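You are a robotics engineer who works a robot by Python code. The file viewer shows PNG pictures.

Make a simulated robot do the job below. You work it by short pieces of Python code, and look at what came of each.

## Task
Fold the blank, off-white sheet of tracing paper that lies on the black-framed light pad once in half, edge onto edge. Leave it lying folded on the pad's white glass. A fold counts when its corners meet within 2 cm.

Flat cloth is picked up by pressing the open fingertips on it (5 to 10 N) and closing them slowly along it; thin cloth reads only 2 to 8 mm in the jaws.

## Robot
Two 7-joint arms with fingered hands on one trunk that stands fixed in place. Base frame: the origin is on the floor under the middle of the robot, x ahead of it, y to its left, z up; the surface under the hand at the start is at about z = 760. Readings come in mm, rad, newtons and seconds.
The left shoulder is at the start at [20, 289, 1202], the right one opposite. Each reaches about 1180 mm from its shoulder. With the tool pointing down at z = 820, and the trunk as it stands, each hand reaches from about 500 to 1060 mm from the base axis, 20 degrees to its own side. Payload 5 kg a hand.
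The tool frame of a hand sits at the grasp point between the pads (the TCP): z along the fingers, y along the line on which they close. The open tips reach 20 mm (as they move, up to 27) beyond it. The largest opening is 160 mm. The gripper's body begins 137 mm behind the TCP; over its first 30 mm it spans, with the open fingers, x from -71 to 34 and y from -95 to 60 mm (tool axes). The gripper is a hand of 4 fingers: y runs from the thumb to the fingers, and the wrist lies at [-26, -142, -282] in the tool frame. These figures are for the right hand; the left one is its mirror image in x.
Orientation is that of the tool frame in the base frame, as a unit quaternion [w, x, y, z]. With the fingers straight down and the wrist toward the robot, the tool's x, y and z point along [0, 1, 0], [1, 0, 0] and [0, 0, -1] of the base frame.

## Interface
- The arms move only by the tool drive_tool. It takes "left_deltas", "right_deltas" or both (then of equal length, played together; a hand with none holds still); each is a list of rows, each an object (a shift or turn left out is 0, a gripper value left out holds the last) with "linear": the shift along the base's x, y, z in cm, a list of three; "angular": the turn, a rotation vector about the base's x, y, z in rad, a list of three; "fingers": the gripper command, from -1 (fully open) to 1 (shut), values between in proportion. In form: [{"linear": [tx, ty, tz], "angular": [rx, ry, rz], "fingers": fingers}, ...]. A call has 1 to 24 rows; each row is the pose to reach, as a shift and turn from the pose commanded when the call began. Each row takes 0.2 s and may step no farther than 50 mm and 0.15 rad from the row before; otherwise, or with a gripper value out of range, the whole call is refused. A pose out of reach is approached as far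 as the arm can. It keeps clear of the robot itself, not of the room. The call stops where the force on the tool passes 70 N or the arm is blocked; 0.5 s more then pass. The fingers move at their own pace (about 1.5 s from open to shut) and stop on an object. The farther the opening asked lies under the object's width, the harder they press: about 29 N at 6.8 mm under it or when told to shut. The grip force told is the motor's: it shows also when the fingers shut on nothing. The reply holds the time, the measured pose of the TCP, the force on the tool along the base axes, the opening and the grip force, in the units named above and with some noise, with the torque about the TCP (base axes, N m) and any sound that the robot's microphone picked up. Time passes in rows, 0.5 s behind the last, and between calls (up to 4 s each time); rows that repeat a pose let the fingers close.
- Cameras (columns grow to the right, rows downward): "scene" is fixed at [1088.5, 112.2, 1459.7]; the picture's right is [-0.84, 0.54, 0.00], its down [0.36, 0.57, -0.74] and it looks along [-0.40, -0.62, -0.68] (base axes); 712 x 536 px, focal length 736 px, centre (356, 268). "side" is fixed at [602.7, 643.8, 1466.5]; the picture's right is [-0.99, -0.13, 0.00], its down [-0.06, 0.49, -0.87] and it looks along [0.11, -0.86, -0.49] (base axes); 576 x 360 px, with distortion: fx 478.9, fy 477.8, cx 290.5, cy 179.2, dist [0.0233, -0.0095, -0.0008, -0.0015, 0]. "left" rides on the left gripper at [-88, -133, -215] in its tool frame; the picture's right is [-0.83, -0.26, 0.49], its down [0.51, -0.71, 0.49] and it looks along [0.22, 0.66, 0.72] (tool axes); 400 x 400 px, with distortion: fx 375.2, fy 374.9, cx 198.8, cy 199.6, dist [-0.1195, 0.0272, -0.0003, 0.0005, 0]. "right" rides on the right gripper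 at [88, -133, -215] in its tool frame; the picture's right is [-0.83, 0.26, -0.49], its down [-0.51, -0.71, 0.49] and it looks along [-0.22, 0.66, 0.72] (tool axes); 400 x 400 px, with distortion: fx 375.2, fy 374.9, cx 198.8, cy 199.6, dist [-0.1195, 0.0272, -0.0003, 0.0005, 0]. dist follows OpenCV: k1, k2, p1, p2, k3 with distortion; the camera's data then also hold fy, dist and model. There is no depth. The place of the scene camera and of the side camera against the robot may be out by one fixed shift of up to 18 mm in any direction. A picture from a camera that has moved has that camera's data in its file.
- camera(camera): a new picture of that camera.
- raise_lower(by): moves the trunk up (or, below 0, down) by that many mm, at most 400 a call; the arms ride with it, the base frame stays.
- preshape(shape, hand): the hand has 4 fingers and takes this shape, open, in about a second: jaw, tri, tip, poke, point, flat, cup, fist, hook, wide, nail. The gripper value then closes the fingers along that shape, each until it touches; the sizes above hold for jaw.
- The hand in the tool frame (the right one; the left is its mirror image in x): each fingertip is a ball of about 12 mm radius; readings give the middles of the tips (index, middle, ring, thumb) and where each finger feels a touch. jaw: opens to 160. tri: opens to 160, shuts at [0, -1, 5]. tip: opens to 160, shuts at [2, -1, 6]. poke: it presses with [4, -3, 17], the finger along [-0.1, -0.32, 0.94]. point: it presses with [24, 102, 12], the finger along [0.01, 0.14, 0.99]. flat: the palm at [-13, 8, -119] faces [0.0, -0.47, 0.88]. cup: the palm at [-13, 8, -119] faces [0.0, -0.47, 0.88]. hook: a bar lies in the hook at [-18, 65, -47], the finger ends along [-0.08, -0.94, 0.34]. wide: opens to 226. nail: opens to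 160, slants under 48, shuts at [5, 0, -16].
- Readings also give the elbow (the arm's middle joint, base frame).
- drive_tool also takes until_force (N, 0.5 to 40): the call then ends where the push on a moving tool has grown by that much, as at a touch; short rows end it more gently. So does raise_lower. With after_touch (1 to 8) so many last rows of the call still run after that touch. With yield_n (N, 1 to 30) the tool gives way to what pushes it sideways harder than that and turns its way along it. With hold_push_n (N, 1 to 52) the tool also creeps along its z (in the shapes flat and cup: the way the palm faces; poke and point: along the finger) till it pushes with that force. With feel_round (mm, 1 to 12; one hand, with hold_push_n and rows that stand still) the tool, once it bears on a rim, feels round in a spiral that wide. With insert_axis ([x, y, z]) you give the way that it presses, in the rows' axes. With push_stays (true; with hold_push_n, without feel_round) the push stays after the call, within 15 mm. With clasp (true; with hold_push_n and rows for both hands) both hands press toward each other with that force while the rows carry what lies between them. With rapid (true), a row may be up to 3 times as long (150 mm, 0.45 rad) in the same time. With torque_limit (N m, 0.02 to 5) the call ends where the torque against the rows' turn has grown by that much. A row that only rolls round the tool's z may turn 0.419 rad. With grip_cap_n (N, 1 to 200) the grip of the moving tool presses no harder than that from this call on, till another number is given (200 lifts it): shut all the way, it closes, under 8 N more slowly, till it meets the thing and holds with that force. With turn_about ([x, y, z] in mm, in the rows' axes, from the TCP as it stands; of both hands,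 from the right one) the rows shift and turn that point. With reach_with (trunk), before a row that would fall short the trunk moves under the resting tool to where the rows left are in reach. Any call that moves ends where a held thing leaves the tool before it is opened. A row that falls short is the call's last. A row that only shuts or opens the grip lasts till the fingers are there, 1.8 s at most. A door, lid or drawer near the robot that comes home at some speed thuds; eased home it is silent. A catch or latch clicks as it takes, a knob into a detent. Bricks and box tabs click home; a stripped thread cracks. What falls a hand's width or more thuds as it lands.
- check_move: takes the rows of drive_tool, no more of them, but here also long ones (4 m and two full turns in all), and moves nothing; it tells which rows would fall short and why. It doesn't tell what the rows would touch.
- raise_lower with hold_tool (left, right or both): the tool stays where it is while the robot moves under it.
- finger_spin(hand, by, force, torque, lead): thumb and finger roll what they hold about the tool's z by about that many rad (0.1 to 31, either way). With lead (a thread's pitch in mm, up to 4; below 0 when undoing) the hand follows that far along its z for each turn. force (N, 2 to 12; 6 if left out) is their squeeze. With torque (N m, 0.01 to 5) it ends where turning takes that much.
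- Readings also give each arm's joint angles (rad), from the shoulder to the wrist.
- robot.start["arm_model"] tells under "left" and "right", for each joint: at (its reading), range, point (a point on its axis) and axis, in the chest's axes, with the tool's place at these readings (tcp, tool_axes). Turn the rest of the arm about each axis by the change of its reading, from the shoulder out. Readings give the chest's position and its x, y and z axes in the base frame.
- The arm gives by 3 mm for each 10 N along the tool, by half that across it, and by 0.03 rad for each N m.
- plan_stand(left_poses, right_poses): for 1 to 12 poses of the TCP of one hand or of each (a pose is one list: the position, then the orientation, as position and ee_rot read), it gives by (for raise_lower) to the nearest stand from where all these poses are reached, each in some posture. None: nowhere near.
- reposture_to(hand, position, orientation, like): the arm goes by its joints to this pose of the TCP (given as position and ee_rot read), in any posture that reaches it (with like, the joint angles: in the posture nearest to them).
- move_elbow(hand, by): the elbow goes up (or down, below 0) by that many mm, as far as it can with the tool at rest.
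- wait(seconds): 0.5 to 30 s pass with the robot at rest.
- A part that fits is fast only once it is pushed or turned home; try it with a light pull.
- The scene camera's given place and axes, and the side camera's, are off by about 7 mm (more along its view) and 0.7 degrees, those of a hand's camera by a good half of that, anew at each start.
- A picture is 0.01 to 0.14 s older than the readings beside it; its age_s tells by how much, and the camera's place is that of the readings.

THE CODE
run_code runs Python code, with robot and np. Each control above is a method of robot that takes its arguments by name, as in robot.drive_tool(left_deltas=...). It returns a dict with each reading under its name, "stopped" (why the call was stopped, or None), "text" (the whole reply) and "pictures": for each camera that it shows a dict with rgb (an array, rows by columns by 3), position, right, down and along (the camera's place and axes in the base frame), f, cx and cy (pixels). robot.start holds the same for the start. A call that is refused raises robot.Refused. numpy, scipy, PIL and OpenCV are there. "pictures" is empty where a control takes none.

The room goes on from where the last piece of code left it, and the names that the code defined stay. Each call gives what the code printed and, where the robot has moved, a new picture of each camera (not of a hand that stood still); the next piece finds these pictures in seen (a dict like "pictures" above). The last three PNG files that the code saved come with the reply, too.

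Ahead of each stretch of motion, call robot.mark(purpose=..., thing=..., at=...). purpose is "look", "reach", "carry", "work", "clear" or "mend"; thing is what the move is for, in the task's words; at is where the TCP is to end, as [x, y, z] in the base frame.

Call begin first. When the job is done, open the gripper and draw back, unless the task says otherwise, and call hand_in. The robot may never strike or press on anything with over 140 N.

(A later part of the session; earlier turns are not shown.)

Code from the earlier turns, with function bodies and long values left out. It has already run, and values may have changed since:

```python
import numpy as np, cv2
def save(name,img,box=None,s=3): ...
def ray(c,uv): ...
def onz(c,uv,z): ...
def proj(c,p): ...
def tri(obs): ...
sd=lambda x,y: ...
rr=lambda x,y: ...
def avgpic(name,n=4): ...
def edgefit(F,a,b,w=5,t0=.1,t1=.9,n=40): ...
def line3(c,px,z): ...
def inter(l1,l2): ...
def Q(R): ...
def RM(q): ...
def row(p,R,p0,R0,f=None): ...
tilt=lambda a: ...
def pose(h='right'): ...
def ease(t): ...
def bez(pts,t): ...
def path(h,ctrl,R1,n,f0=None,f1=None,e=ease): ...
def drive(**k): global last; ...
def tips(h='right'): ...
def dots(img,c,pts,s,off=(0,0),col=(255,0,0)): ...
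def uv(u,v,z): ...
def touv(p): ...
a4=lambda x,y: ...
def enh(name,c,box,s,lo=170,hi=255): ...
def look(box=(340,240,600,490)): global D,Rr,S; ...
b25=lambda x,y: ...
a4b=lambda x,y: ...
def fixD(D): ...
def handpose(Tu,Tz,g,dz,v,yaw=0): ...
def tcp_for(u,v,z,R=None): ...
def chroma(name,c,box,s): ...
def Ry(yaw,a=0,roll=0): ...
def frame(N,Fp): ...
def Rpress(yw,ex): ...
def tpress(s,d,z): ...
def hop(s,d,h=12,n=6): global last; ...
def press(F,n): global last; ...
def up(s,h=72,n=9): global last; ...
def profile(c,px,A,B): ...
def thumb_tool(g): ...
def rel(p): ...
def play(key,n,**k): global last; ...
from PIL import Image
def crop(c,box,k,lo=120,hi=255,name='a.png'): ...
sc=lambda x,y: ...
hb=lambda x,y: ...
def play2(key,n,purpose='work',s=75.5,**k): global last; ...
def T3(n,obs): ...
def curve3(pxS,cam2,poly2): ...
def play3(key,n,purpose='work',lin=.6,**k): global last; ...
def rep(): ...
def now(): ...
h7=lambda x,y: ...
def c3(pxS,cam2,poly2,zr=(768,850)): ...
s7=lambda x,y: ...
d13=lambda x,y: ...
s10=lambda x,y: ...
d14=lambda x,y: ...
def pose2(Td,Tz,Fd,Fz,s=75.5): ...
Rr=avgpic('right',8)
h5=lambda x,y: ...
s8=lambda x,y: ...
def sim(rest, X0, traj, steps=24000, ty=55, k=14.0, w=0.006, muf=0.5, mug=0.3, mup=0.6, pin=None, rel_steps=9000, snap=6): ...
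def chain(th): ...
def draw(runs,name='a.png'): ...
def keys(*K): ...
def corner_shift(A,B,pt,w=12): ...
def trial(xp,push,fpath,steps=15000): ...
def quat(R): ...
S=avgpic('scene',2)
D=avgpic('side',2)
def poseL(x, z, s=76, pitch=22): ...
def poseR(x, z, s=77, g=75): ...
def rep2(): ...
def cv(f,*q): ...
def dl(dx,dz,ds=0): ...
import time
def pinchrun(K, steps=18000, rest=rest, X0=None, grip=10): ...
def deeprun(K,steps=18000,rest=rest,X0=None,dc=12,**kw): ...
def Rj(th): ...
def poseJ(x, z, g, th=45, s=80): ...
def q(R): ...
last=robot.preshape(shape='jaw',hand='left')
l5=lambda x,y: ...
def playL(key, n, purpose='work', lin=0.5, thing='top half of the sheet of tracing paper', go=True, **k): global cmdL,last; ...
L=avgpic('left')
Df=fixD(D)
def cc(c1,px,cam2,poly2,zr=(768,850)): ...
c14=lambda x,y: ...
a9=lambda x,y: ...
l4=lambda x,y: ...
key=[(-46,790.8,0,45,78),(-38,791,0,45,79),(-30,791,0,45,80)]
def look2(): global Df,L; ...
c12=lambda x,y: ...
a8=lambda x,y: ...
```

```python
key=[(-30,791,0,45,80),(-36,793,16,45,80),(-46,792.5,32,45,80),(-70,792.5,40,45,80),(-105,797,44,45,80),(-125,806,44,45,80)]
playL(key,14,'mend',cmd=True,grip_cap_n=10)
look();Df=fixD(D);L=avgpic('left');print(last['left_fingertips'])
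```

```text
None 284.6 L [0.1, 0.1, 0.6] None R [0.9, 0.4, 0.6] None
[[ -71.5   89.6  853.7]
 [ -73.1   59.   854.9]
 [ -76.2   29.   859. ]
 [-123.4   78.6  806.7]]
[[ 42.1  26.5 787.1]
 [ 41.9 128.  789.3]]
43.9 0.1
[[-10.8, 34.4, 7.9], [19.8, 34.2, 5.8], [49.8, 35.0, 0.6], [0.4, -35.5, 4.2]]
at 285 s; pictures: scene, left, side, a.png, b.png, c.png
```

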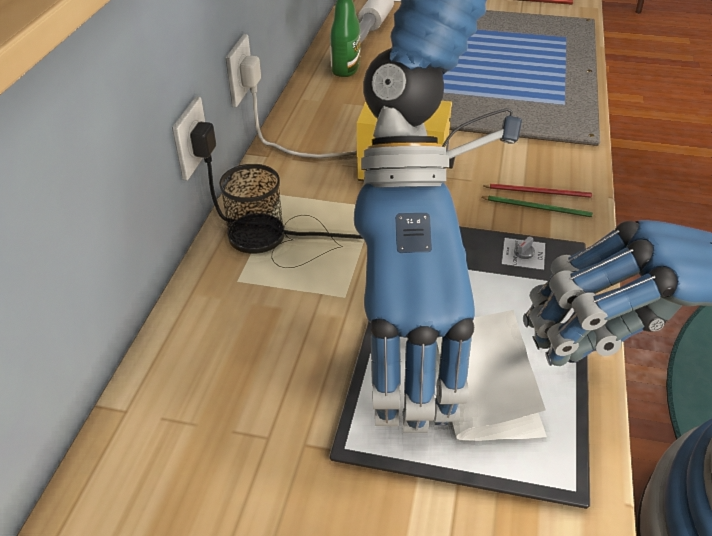

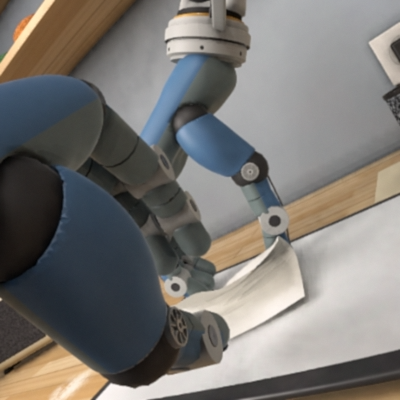

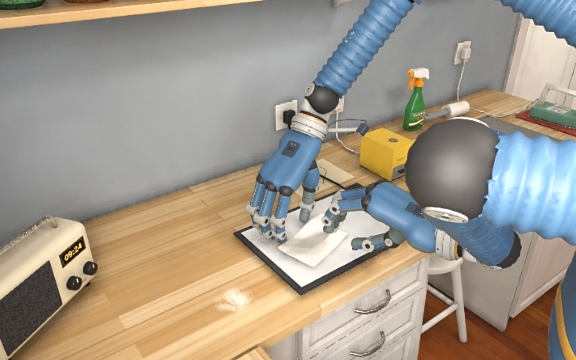

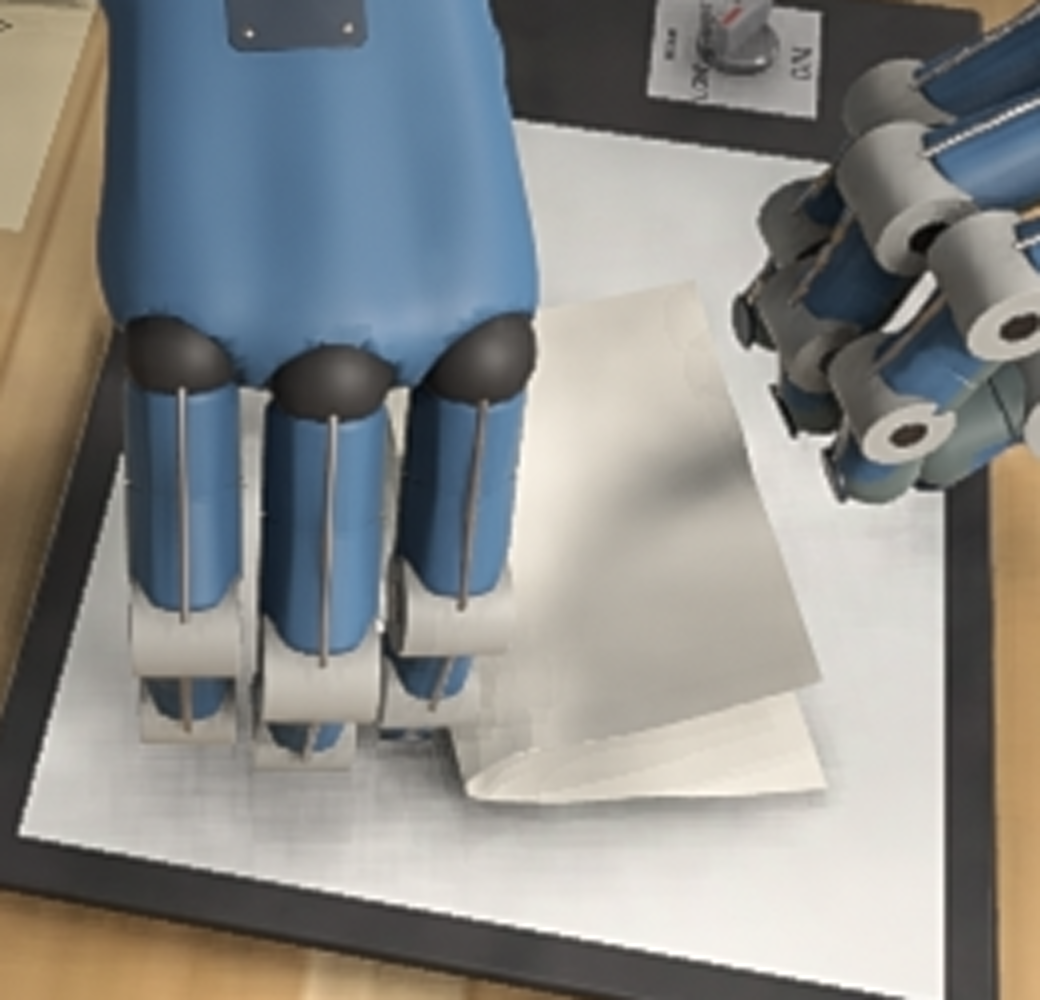

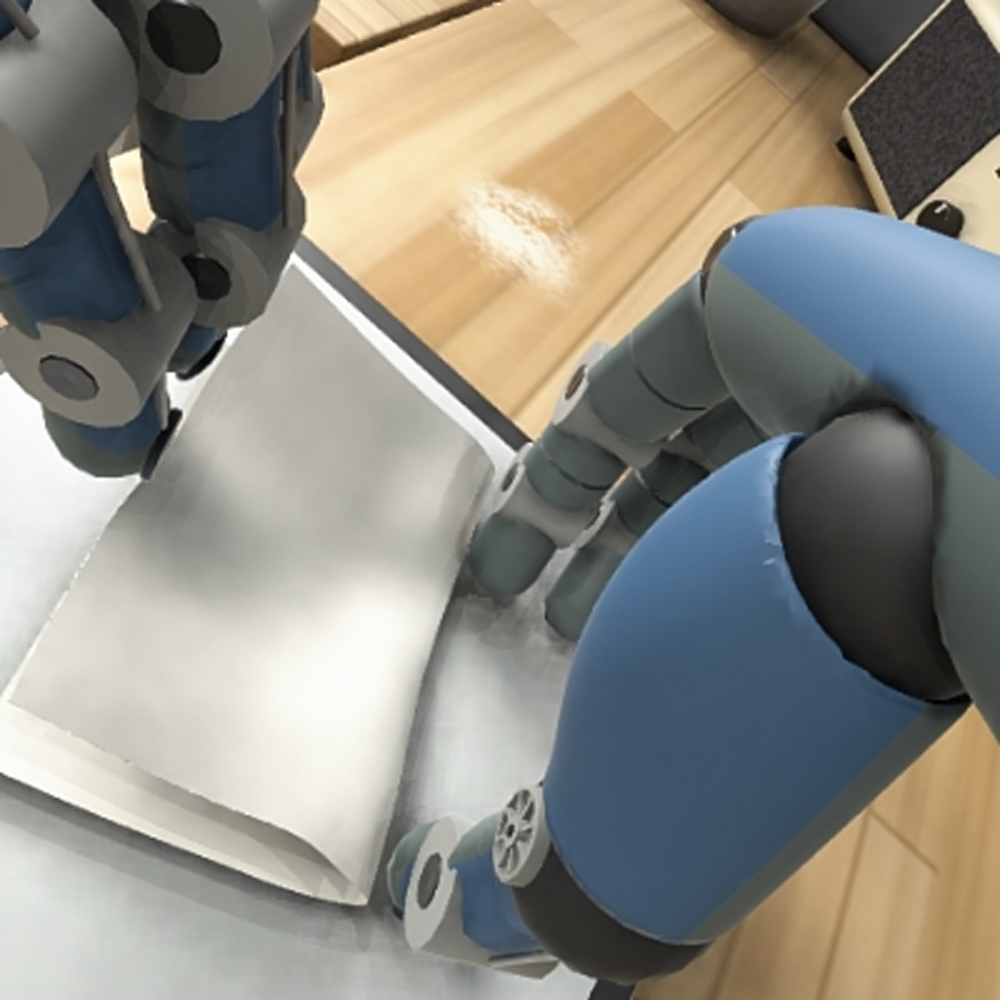

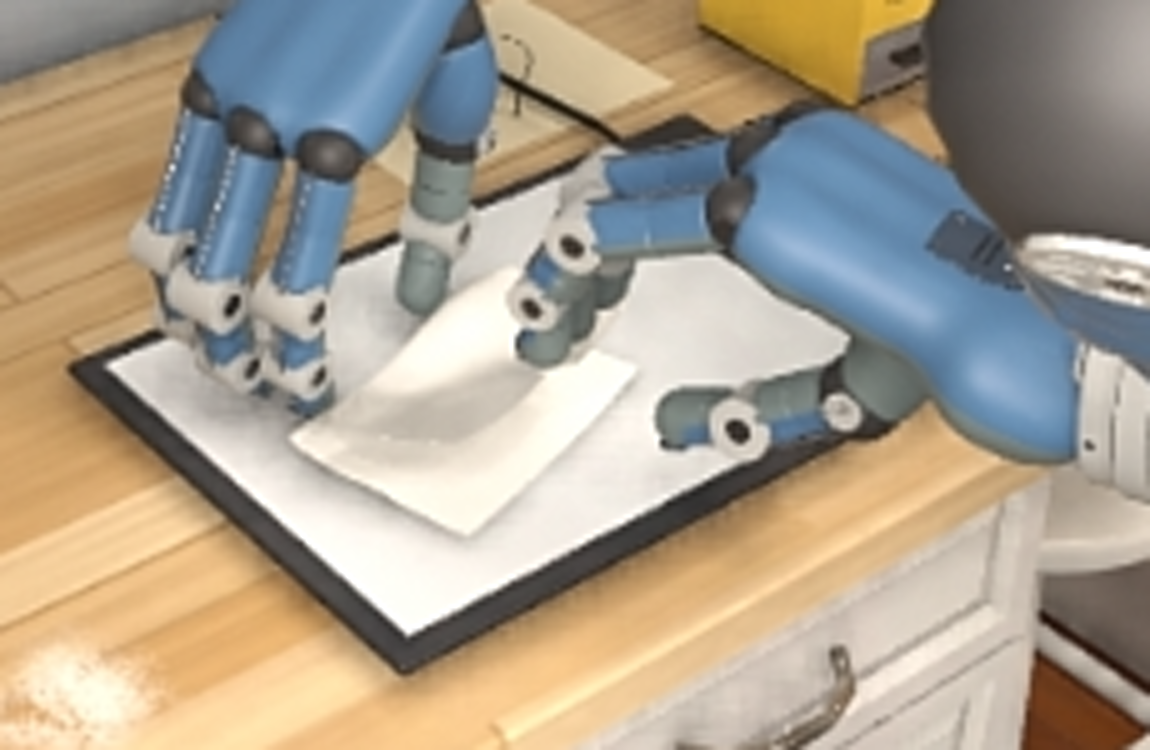

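```python
class Mesh:
    def __init__(m,alt=0):
        idx=lambda i,j:i*7+j;T=[]
        for i in range(8):
            for j in range(6):
                a,b,c,d=idx(i,j),idx(i+1,j),idx(i+1,j+1),idx(i,j+1)
                fl={0:0,1:1,2:(i+j)%2}[alt]
                T+=[(b,c,a),(d,a,c)] if fl==0 else [(a,b,d),(c,d,b)]   # right angle first
        m.T=np.array(T);m.uv=np.array([(i*25.,j*25.) for i in range(9) for j in range(7)]);E={}
        for t in T:
            for k in range(3):E.setdefault(tuple(sorted((t[k],t[(k+1)%3]))),[]).append((t[k],t[(k+1)%3],t[(k+2)%3]))
        m.E=np.array(list(E));m.L=np.linalg.norm(m.uv[m.E[:,0]]-m.uv[m.E[:,1]],axis=1)
        m.H=np.array([(v[0][0],v[0][1],v[0][2],v[1][2]) for v in E.values() if len(v)==2])
        d=m.uv[m.H[:,1]]-m.uv[m.H[:,0]];m.mid=(m.uv[m.H[:,1]]+m.uv[m.H[:,0]])/2
        m.kind=np.where(d[:,0]==0,0,np.where(d[:,1]==0,1,2))
        I=np.eye(63,dtype=np.float32);m.SE=I[:,m.E[:,0]]-I[:,m.E[:,1]];m.SH=np.hstack([I[:,m.H[:,k]] for k in range(4)])
        m.w=np.bincount(m.T.ravel())/6.
    def rows(m,vals):
        r=np.zeros(len(m.H))
        for i,v in vals.items():
            k=np.where((m.kind==0)&(m.mid[:,0]==25*i))[0];k=k[np.argsort(m.mid[k,1])];r[k]=v
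        return np.radians(r)
    def show(m,r):
        r=np.degrees(r);out=''
        for i,n in zip(range(1,8),["D'","C'","B'",'A','B','C','D']):
            k=np.where((m.kind==0)&(m.mid[:,0]==25*i))[0];k=k[np.argsort(m.mid[k,1])]
            if np.abs(r[k]).max()>1.5: out+=n+':'+','.join('%d'%a for a in r[k])+'  '
        k=np.where((m.kind>0)&(np.abs(r)>4))[0]
        return out+' '.join('%s(%d,%d)%d'%('lLd'[m.kind[a]],m.mid[a,0]-100,m.mid[a,1],r[a]) for a in k)
def cr(a,b): return np.stack([a[1]*b[2]-a[2]*b[1],a[2]*b[0]-a[0]*b[2],a[0]*b[1]-a[1]*b[0]])
def dt_(a,b): return a[0]*b[0]+a[1]*b[1]+a[2]*b[2]
def closest(P,a,e1,e2):
    d=P-a;u=dt_(d,e1)/625;v=dt_(d,e2)/625;o=np.maximum(u+v-1,0)/2;u=np.clip(u-o,0,1);v=np.clip(v-o,0,1)
    return u,v,a+u*e1+v*e2
class Sh:
    # arrays are (3,batch,n); x outward, s, z over the glass
    def __init__(s,m,B,rest,X=None,ty=55,ke=3.,kd=2.,mu=.58):
        s.m=m;s.B=B;s.r=np.broadcast_to(rest,(B,len(m.H))).astype(np.float32).copy();s.ty=np.radians(np.broadcast_to(np.array(ty,float),(B,)))[:,None].astype(np.float32);s.ke=ke;s.mu=mu
        s.kh=(14/6*np.where(m.kind==2,kd,1)).astype(np.float32)
        if X is None:
            X=np.zeros((3,B,63))
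            for b in range(B):
                th=[np.degrees(s.r[b][(m.kind==0)&(m.mid[:,0]==25*i)].mean()) for i in range(1,8)];c=chain(th)
                X[0,b]=np.repeat(-c[:,0],7);X[1,b]=m.uv[:,1];X[2,b]=np.repeat(c[:,1]-.2,7)
        s.X=np.broadcast_to(X,(3,B,63)).astype(np.float32).copy();s.V=np.zeros_like(s.X);s.gs=np.zeros((2,B,63),np.float32);s.th=s.r.copy()
    def run(s,steps,traj=None,pins=None,damp=.012,rad=12.8,snaps=0):
        m=s.m;X=s.X;V=s.V;B=s.B;dt=np.float32(.3);bi=np.arange(B)[:,None];wt=(.001*m.w).astype(np.float32);Lr=m.L.astype(np.float32);out=[]
        top=np.arange(35,63);bt=np.where(m.T.max(1)<35)[0];C=None;bs=None;fl=np.where(np.arange(63)>=35,2.,.8).astype(np.float32)
        for it in range(steps):
            e=X[:,:,m.E[:,1]]-X[:,:,m.E[:,0]];l=np.sqrt(dt_(e,e));F=(e*(s.ke*(1-Lr/l)))@m.SE.T
            x0=X[:,:,m.H[:,0]];e=X[:,:,m.H[:,1]]-x0;p=X[:,:,m.H[:,2]]-x0;q=X[:,:,m.H[:,3]]-x0
            n1=cr(e,p);n2=cr(q,e);l2=dt_(e,e);l=np.sqrt(l2)
            th=np.arctan2(dt_(n1,q)*l,dt_(n1,n2));th+=2*np.pi*np.round((s.th-th)/(2*np.pi));s.th=th
            s.r=np.clip(s.r,th-s.ty,th+s.ty);M=(s.kh*(th-s.r)+np.maximum(th-3.03,0)*30)*l
            f2=n1*(-M/dt_(n1,n1));f3=n2*(-M/dt_(n2,n2));f1=-(f2*(dt_(p,e)/l2)+f3*(dt_(q,e)/l2))
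            F+=np.concatenate([-f1-f2-f3,f1,f2,f3],2)@m.SH.T
            N=np.maximum(0,.8-X[2])*1.5;F[2]+=N-wt
            g=s.gs+V[:2]*(dt*.7);g*=np.minimum(1,s.mu*N/(np.hypot(g[0],g[1])+1e-9));s.gs=g;F[:2]-=g
            if it%30==0:
                a=X[:,:,m.T[bt,0]];e1=X[:,:,m.T[bt,1]]-a;e2=X[:,:,m.T[bt,2]]-a;P=X[:,:,top,None]
                u,v,Q=closest(P,a[:,:,None],e1[:,:,None],e2[:,:,None]);d=dt_(P-Q,P-Q);tk=m.T[bt[d.argmin(2)]];sel=np.where(d.min(2)<30)
                sb=sel[0];sv=top[sel[1]];st=tk[sel];sidx=np.concatenate([sb*63+sv]+[sb*63+st[:,k] for k in range(3)])
            idx=[];val=[]
            if len(sb):
                a=X[:,sb,st[:,0]];e1=X[:,sb,st[:,1]]-a;e2=X[:,sb,st[:,2]]-a;P=X[:,sb,sv];u,v,Q=closest(P,a,e1,e2);n=cr(e1,e2)/625;d=P-Q;h=dt_(d,n)
                Nn=np.where(dt_(d,d)-h*h<9,np.clip(1.4-h,0,3),0)*.8;vr=V[:,sb,sv]-((1-u-v)*V[:,sb,st[:,0]]+u*V[:,sb,st[:,1]]+v*V[:,sb,st[:,2]]);vr-=n*dt_(vr,n)
                f=n*Nn-vr*np.minimum(.8,s.mu*Nn/(np.sqrt(dt_(vr,vr))+1e-9))
                idx.append(sidx);val.append(np.concatenate([f,-f*(1-u-v),-f*u,-f*v],1))
            if traj is not None:
                if it%10==0:
                    C0=np.array(traj(it/steps),np.float32).transpose(2,0,1);vb=(np.array(traj((it+10)/steps),np.float32).transpose(2,0,1)-C0)/(10*dt)
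                C=C0+vb*(dt*(it%10))
                if it%30==0:
                    if bs is None: bs=np.zeros((3,B,C.shape[2],96),np.float32)
                    a=X[:,:,m.T[:,0]];e1=X[:,:,m.T[:,1]]-a;e2=X[:,:,m.T[:,2]]-a;P=C[...,None]
                    u,v,Q=closest(P,a[:,:,None],e1[:,:,None],e2[:,:,None]);cb,cs,ct=np.where(dt_(P-Q,P-Q)<(rad+2)**2);tv=m.T[ct];cidx=np.concatenate([cb*63+tv[:,k] for k in range(3)])
                if len(cb):
                    a=X[:,cb,tv[:,0]];e1=X[:,cb,tv[:,1]]-a;e2=X[:,cb,tv[:,2]]-a;P=C[:,cb,cs];u,v,Q=closest(P,a,e1,e2);d=Q-P;l=np.sqrt(dt_(d,d));n=d/l;Nn=np.maximum(rad-l,0)*.6
                    vr=(1-u-v)*V[:,cb,tv[:,0]]+u*V[:,cb,tv[:,1]]+v*V[:,cb,tv[:,2]]-vb[:,cb,cs];g=bs[:,cb,cs,ct]+vr*(dt*.4);g-=n*dt_(g,n);g*=np.minimum(1,s.mu*Nn/(np.sqrt(dt_(g,g))+1e-9));bs[:,cb,cs,ct]=g
                    f=n*Nn-g;idx.append(cidx);val.append(np.concatenate([f*(1-u-v),f*u,f*v],1))
            if idx:
                ii=np.concatenate(idx);vv=np.concatenate(val,1)
                for k in range(3):F[k]+=np.bincount(ii,vv[k],B*63).reshape(B,63)
            if pins is not None:
                W,tg=pins;tg=tg(it/steps) if callable(tg) else tg   # W (B,P,63), tg (3,B,P)
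                F+=np.einsum('kbp,bpv->kbv',(tg-np.einsum('kbv,bpv->kbp',X,W))*1.5,W)
            V+=dt*(F-damp*V);X+=dt*V
            if snaps and (it+1)%(steps//snaps)==0: out.append((X.copy(),None if C is None else C.copy(),np.degrees(th)))
        return out
    def gaps(s): X=s.X;return np.stack([np.linalg.norm(X[:,:,56+j]-X[:,:,j],axis=0) for j in(0,3,6)],1)
M0=Mesh(0);t0=time.time()
sh=Sh(M0,8,M0.rows({3:12,4:111,5:37,6:-7}));sh.run(3000);print(time.time()-t0,sh.gaps()[0],M0.show(sh.th[0]),sh.X[:,0,::7])
```

```text
0.7317860126495361 [44.4 45.3 46.3] B':14,13,13,13,12,12  A:115,115,115,114,114,114  B:39,39,39,39,39,40  C:-6,-6,-5,-5,-5,-5   [[-100.   -75.   -50.   -25.    -0.8  -17.1  -41.7  -65.8  -89.8]
 [  -0.    -0.    -0.     0.     0.     0.2    0.4    0.6    0.8]
 [   0.8    0.8    0.8    0.8    7.2   26.1   30.4   37.2   44. ]]
at 285 s; pictures: none, as the robot has not moved
```

```python
def draw3(frames,name='a.png',bs=None,k=1.6):
    B=frames[0][0].shape[1];bs=range(B) if bs is None else bs;w=int(150*k);h=int(85*k)
    im=np.full((h*len(bs),w*len(frames),3),255,np.uint8)
    for r_,b in enumerate(bs):
        for c,(X,C,th) in enumerate(frames):
            P=lambda p:(int(c*w+(115+p[0])*k),int(r_*h+h-8-p[2]*k))
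            cv2.line(im,P((-110,0,0)),P((30,0,0)),(190,190,190),1)
            for j,col in ((3,(150,150,150)),(6,(0,0,220)),(0,(220,0,0))):
                for i in range(8):cv2.line(im,P(X[:,b,i*7+j]),P(X[:,b,i*7+7+j]),col,2,cv2.LINE_AA)
            if C is not None:
                for q in C[:,b].T:
                    if q[2]<70:cv2.circle(im,P(q),int(12*k),(0,140,0),1,cv2.LINE_AA)
            cv2.putText(im,'%d: '%b+' '.join('%.0f'%np.linalg.norm(X[:,b,56+j]-X[:,b,j]) for j in(0,3,6)),(c*w+4,r_*h+13),0,.42,(0,0,0),1)
    Image.fromarray(im).save(name)
def kf(K):
    K=np.array(K,float);n=len(K)-1   # (keys,B,S,3)
    def f(t):
        t=min(max(t,0),1)*n;i=min(int(t),n-1);return K[i]+(K[i+1]-K[i])*(t-i)
    return f
def pinW(sh,C):
    # barycentric weights of both layers under ball centres C (B,3)
    m=sh.m;X=sh.X;W=np.zeros((sh.B,2,63),np.float32)
    for l,ts in enumerate([np.where(m.T.max(1)<35)[0],np.where(m.T.min(1)>=28)[0]]):
        a=X[:,:,m.T[ts,0]];e1=X[:,:,m.T[ts,1]]-a;e2=X[:,:,m.T[ts,2]]-a;P=(np.array(C).T-np.array([0,0,12])[:,None])[:,:,None]
        u,v,Q=closest(P,a,e1,e2);k=dt_(P-Q,P-Q).argmin(1)
        for b in range(sh.B):W[b,l,m.T[ts[k[b]]]]=[1-u[b,k[b]]-v[b,k[b]],u[b,k[b]],v[b,k[b]]]
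    return W,np.einsum('kbv,bpv->kbp',X,W)
def snap(sh): return (sh.X.copy(),None,np.degrees(sh.th))
def rhomb(sh,par,steps=7000):
    # par per batch: (pin x, thumb s, finger path [(x,z)...], finger s offsets)
    x0=sh.X[0,:,:7].mean(1)+100
    def ball(b,tz,f): xp,s0,_,so=par[b];return [(x0[b]+xp,s0,tz)]+[(x0[b]+f[0],s0+o,f[1]+(4 if k==2 else 0)) for k,o in enumerate(so)]
    B=sh.B;fr=[snap(sh)]
    fr+=sh.run(3500,kf([[ball(b,z,(16,par[b][2][0][1])) for b in range(B)] for z in (62,35,14.3,14.3)]),snaps=1)
    pins=pinW(sh,[ball(b,14.3,(0,0))[0] for b in range(B)]);n=len(par[0][2])
    fr+=sh.run(steps,kf([[ball(b,14.3,par[b][2][min(i,n-1)]) for b in range(B)] for i in range(n+1)]),pins,snaps=3)
    sh.run(2000,kf([[ball(b,14.3,par[b][2][-1]) for b in range(B)],[ball(b,14.3,(18,par[b][2][-1][1]+10)) for b in range(B)]]),pins)
    sh.run(2500,kf([[ball(b,z,(25,z+30)) for b in range(B)] for z in (14.3,35,80)]));sh.run(3500,damp=.007);fr.append(snap(sh));return fr
t0=time.time()
tys=[55,55,55,40,40,40]
sh=Sh(M0,6,M0.rows({3:5,4:112,5:25,6:-3}),ty=tys);sh.run(3000)
par=[(-66.5,75,[(14,20),(8,15.3),(6-o/3,17),(3.8-o*2/3,21.5),(-1-o,27)],(-11,19,48)) for o in (4,10,16)]*2
fr=rhomb(sh,par);draw3(fr);print(time.time()-t0)
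for b in range(6):print(b,M0.show(sh.r[b]))
```

```text
7.001753568649292
0 B':4,4,4,4,4,4  A:111,111,111,111,111,111  B:24,24,24,24,24,24  C:-3,-3,-3,-3,-3,-3  d(62,137)10 d(87,12)-16
1 B':4,4,4,4,4,4  A:111,111,111,111,111,111  B:24,24,24,24,24,24  C:-3,-3,-3,-3,-3,-3  d(62,137)10 d(87,12)-16
2 B':4,4,4,4,4,4  A:111,111,111,111,111,111  B:24,24,24,24,24,24  C:-3,-3,-3,-3,-3,-3  d(62,137)10 d(87,12)-16
3 B':4,4,4,4,4,4  A:111,111,111,111,112,116  B:24,29,29,24,24,27  C:-3,-3,-3,-3,-3,-3  L(37,25)7 d(37,37)-8 d(62,112)4 d(62,137)26 d(87,12)-30 L(87,75)-8
4 B':4,4,4,4,4,4  A:111,111,111,111,112,116  B:24,29,29,24,24,27  C:-3,-3,-3,-3,-3,-3  L(37,25)7 d(37,37)-8 d(62,112)4 d(62,137)26 d(87,12)-30 L(87,75)-8
5 B':4,4,4,4,4,4  A:111,111,111,111,112,116  B:24,29,29,24,24,27  C:-3,-3,-3,-3,-3,-3  L(37,25)7 d(37,37)-8 d(62,112)4 d(62,137)26 d(87,12)-30 L(87,75)-8
at 285 s; pictures: a.png
```

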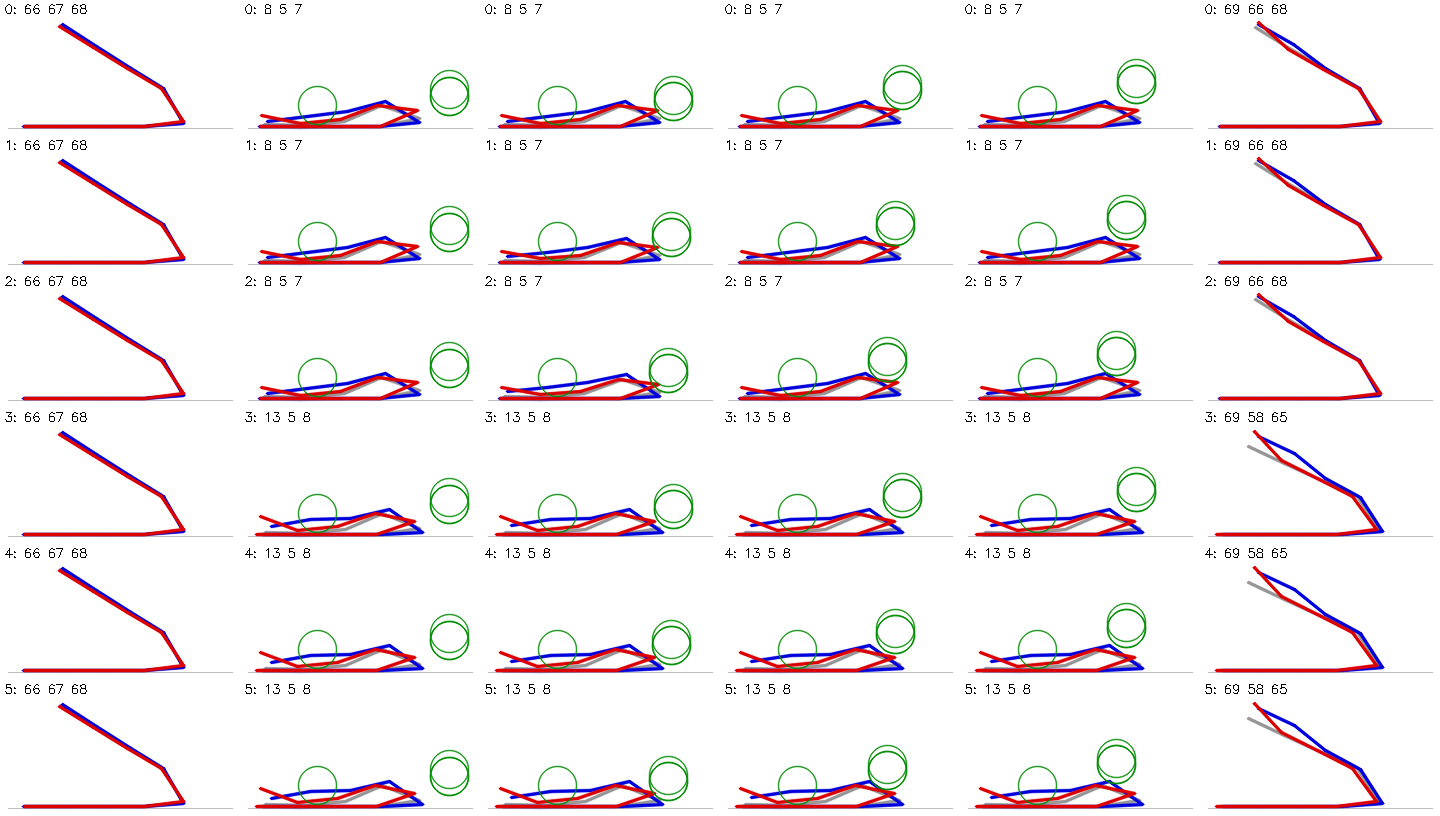

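```python
def rhomb(sh,par,steps=7000):
    # par per batch: (pin x from flat crease, thumb s, finger path [(x from spine,z)...], finger s offsets)
    B=sh.B;x0=sh.X[0,:,:7].mean(1)+100;xs=x0+30
    def ball(b,tz,f): xp,s0,_,so=par[b];return [(x0[b]+xp,s0,tz)]+[(xs[b]+f[0],s0+o,f[1]+(4 if k==2 else 0)) for k,o in enumerate(so)]
    fr=[snap(sh)];hold=pinW(sh,[(x0[b]-75,par[b][1],12) for b in range(B)]);hold=(hold[0][:,:1],hold[1][:,:,:1])
    fr+=sh.run(5000,kf([[ball(b,z,(16,par[b][2][0][1])) for b in range(B)] for z in (88,60,35,20,14.3,14.3)]),hold,snaps=1)
    xs=np.array([max(np.interp(par[b][1]+o,sh.X[1,b,28:35],sh.X[0,b,28:35]) for o in par[b][3]) for b in range(B)]);print(xs-x0,sh.X[2,:,28:35].mean(1))
    pins=pinW(sh,[ball(b,14.3,(0,0))[0] for b in range(B)]);n=len(par[0][2])
    fr+=sh.run(steps,kf([[ball(b,14.3,par[b][2][min(i,n-1)]) for b in range(B)] for i in range(n+1)]),pins,snaps=3)
    sh.run(2500,kf([[ball(b,14.3,par[b][2][-1]) for b in range(B)],[ball(b,14.3,(22,par[b][2][-1][1]+5)) for b in range(B)]]),pins)
    sh.run(3000,kf([[ball(b,z,(25,z+30)) for b in range(B)] for z in (14.3,35,85)]));sh.run(3500,damp=.007);fr.append(snap(sh));return fr
sh=Sh(M0,6,M0.rows({3:5,4:112,5:25,6:-3}),ty=tys);sh.run(3000)
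par=[(-66.5,75,[(14,15.3),(10-o/5,15.3),(8-o/3,17),(6-o*2/3,21.5),(1-o,27)],(-11,19,48)) for o in (4,10,16)]*2
fr=rhomb(sh,par);draw3(fr)
for b in range(6):print(b,M0.show(sh.r[b]))
```

```text
[-0.1 -0.1 -0.1 -0.1 -0.1 -0.1] [5.3 5.3 5.3 5.3 5.3 5.3]
0 B':4,4,4,4,4,4  A:111,111,111,111,111,111  B:24,24,24,24,24,24  C:-3,-3,-3,-3,-3,-3  
1 B':4,4,4,4,4,4  A:111,111,111,111,111,111  B:24,24,24,24,24,24  C:-3,-3,-3,-3,-3,-3  
2 B':4,4,4,4,4,4  A:111,111,111,111,111,111  B:24,24,24,24,24,24  C:-3,-3,-3,-3,-3,-3  
3 B':4,4,4,4,4,4  A:111,111,111,111,111,111  B:24,24,24,24,24,24  C:-3,-3,-3,-3,-3,-3  
4 B':4,4,4,4,4,4  A:111,111,111,111,111,111  B:24,24,24,24,24,24  C:-3,-3,-3,-3,-3,-3  
5 B':4,4,4,4,4,4  A:111,111,111,111,111,111  B:24,24,24,24,24,24  C:-3,-3,-3,-3,-3,-3
at 285 s; pictures: a.png
```

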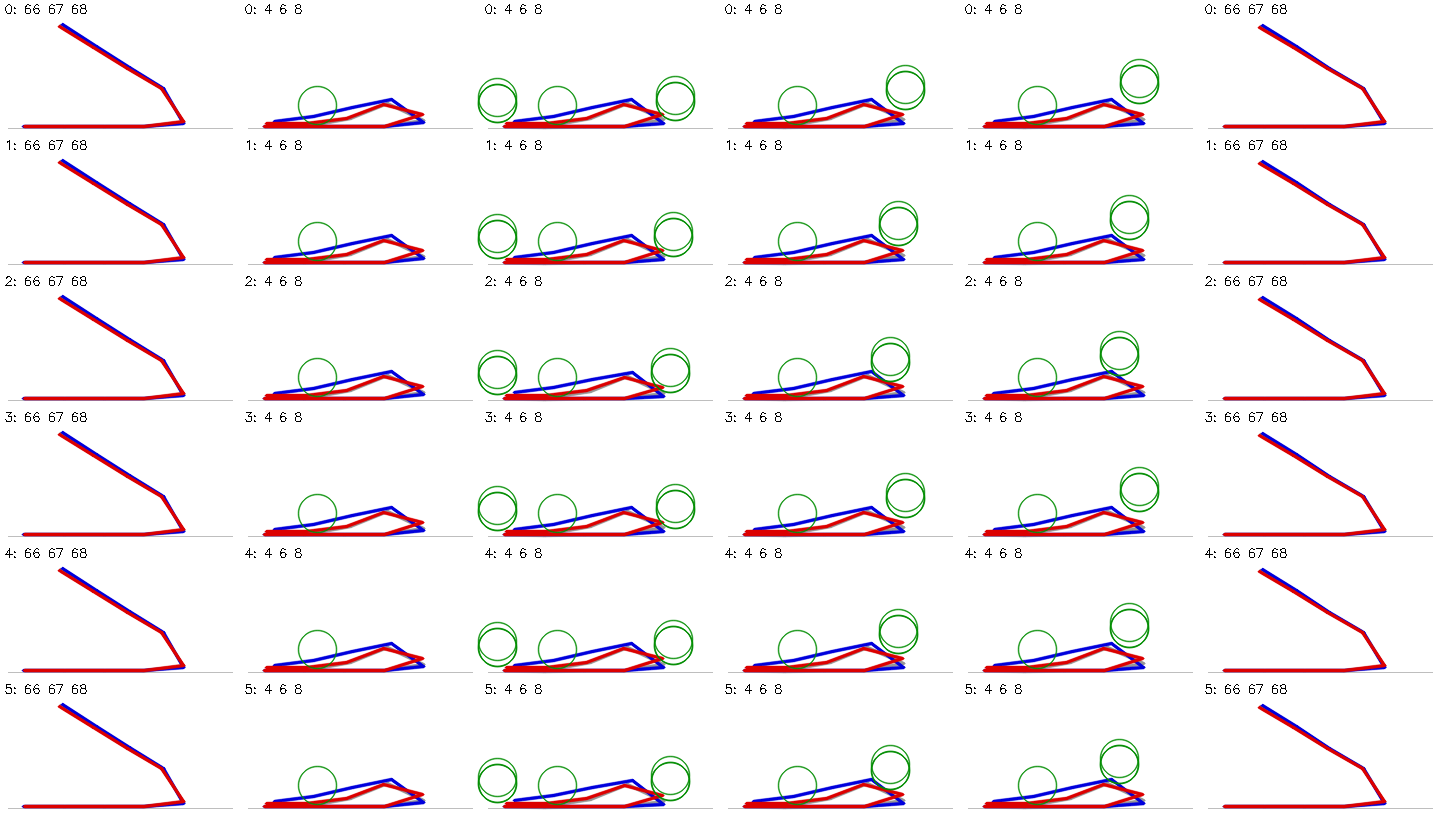

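```python
sh=Sh(M0,8,M0.rows({2:6,3:15,4:112,5:16,6:-5}),ty=[55]*4+[40]*4);sh.run(3000)
par=[(-66.5,75,[(14,14),(10-o/5,14.5),(8-o/3,16),(6-o*2/3,18+h/2),(1-o,20+h)],(-11,19,48)) for o,h in ((6,0),(12,0),(12,6),(20,6))]*2
fr=rhomb(sh,par);draw3(fr)
for b in range(8):print(b,M0.show(sh.r[b]))
```

```text
[-1.5 -1.5 -1.5 -1.5 -1.5 -1.5 -1.5 -1.5] [11.3 11.3 11.3 11.3 11.3 11.3 11.3 11.3]
0 C':6,6,6,6,6,6  B':15,15,15,15,15,15  A:111,111,111,111,111,111  B:15,15,15,15,15,15  C:-10,-10,-9,-8,-5,-6  
1 C':6,6,6,6,6,6  B':15,15,15,15,15,15  A:111,111,111,111,111,111  B:15,15,15,15,15,15  C:-7,-7,-7,-6,-4,-4  
2 C':6,6,6,6,6,6  B':15,15,15,15,15,15  A:111,111,111,111,111,111  B:15,15,15,15,15,15  C:-9,-7,-5,-22,-38,-43  d(-87,137)32 L(87,75)-10
3 C':6,6,6,6,6,6  B':15,15,15,15,15,15  A:111,111,111,111,111,111  B:15,15,15,15,15,15  C:-9,-9,-9,-8,-8,-8  
4 C':6,6,6,6,6,6  B':15,15,15,17,17,18  A:116,115,114,114,113,114  B:15,16,21,22,23,25  C:-28,-28,-28,-26,-24,-26  
5 C':6,6,6,6,6,6  B':15,15,15,15,15,16  A:117,117,116,114,115,115  B:15,15,19,20,21,23  C:-27,-28,-27,-25,-22,-24  
6 C':6,6,6,6,6,6  B':15,15,16,19,17,18  A:111,111,111,111,111,111  B:15,17,22,24,25,27  C:-27,-27,-27,-25,-23,-28  
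7 C':6,7,6,6,6,6  B':15,15,15,15,15,16  A:118,117,116,114,114,116  B:15,16,19,21,22,24  C:-29,-29,-29,-29,-29,-29
at 285 s; pictures: a.png
```

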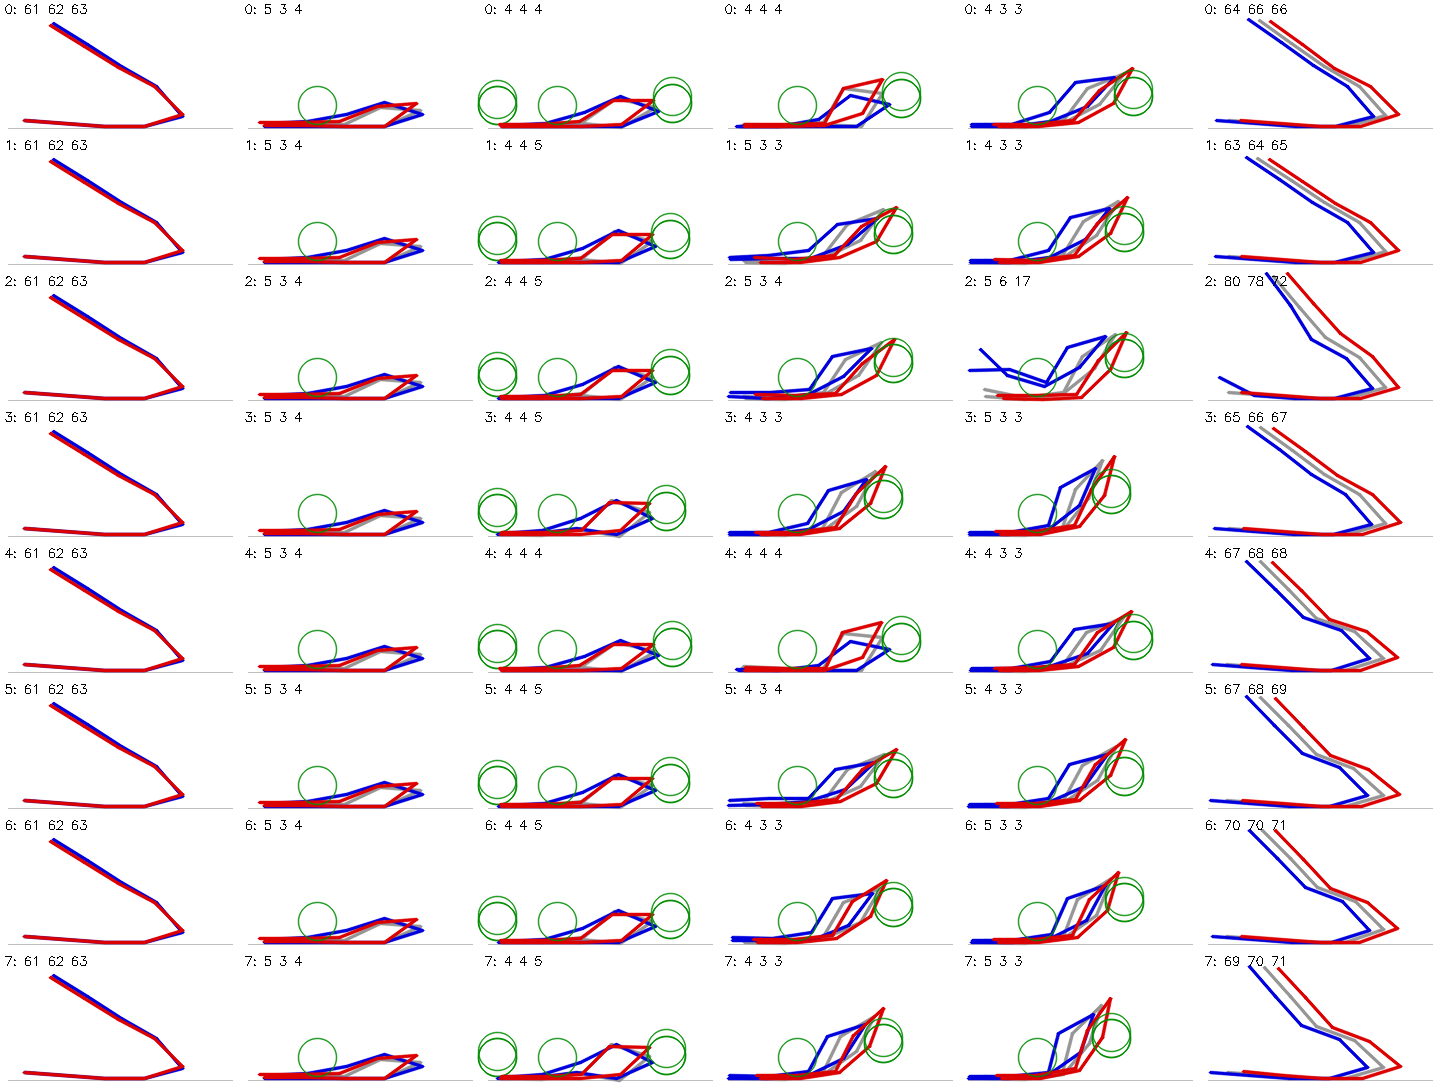

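```python
S=avgpic('scene',8);D=avgpic('side',10);Rr=avgpic('right',8);L=avgpic('left',8);Df=fixD(D)
crop(S,(445,300,555,450),7,140,250,'a.png')
crop(D,(272,205,352,275),13,185,255,'b.png')
crop(L,(165,230,315,350),7,130,245,'c.png')
```

```text
at 285 s; pictures: a.png, b.png, c.png
```

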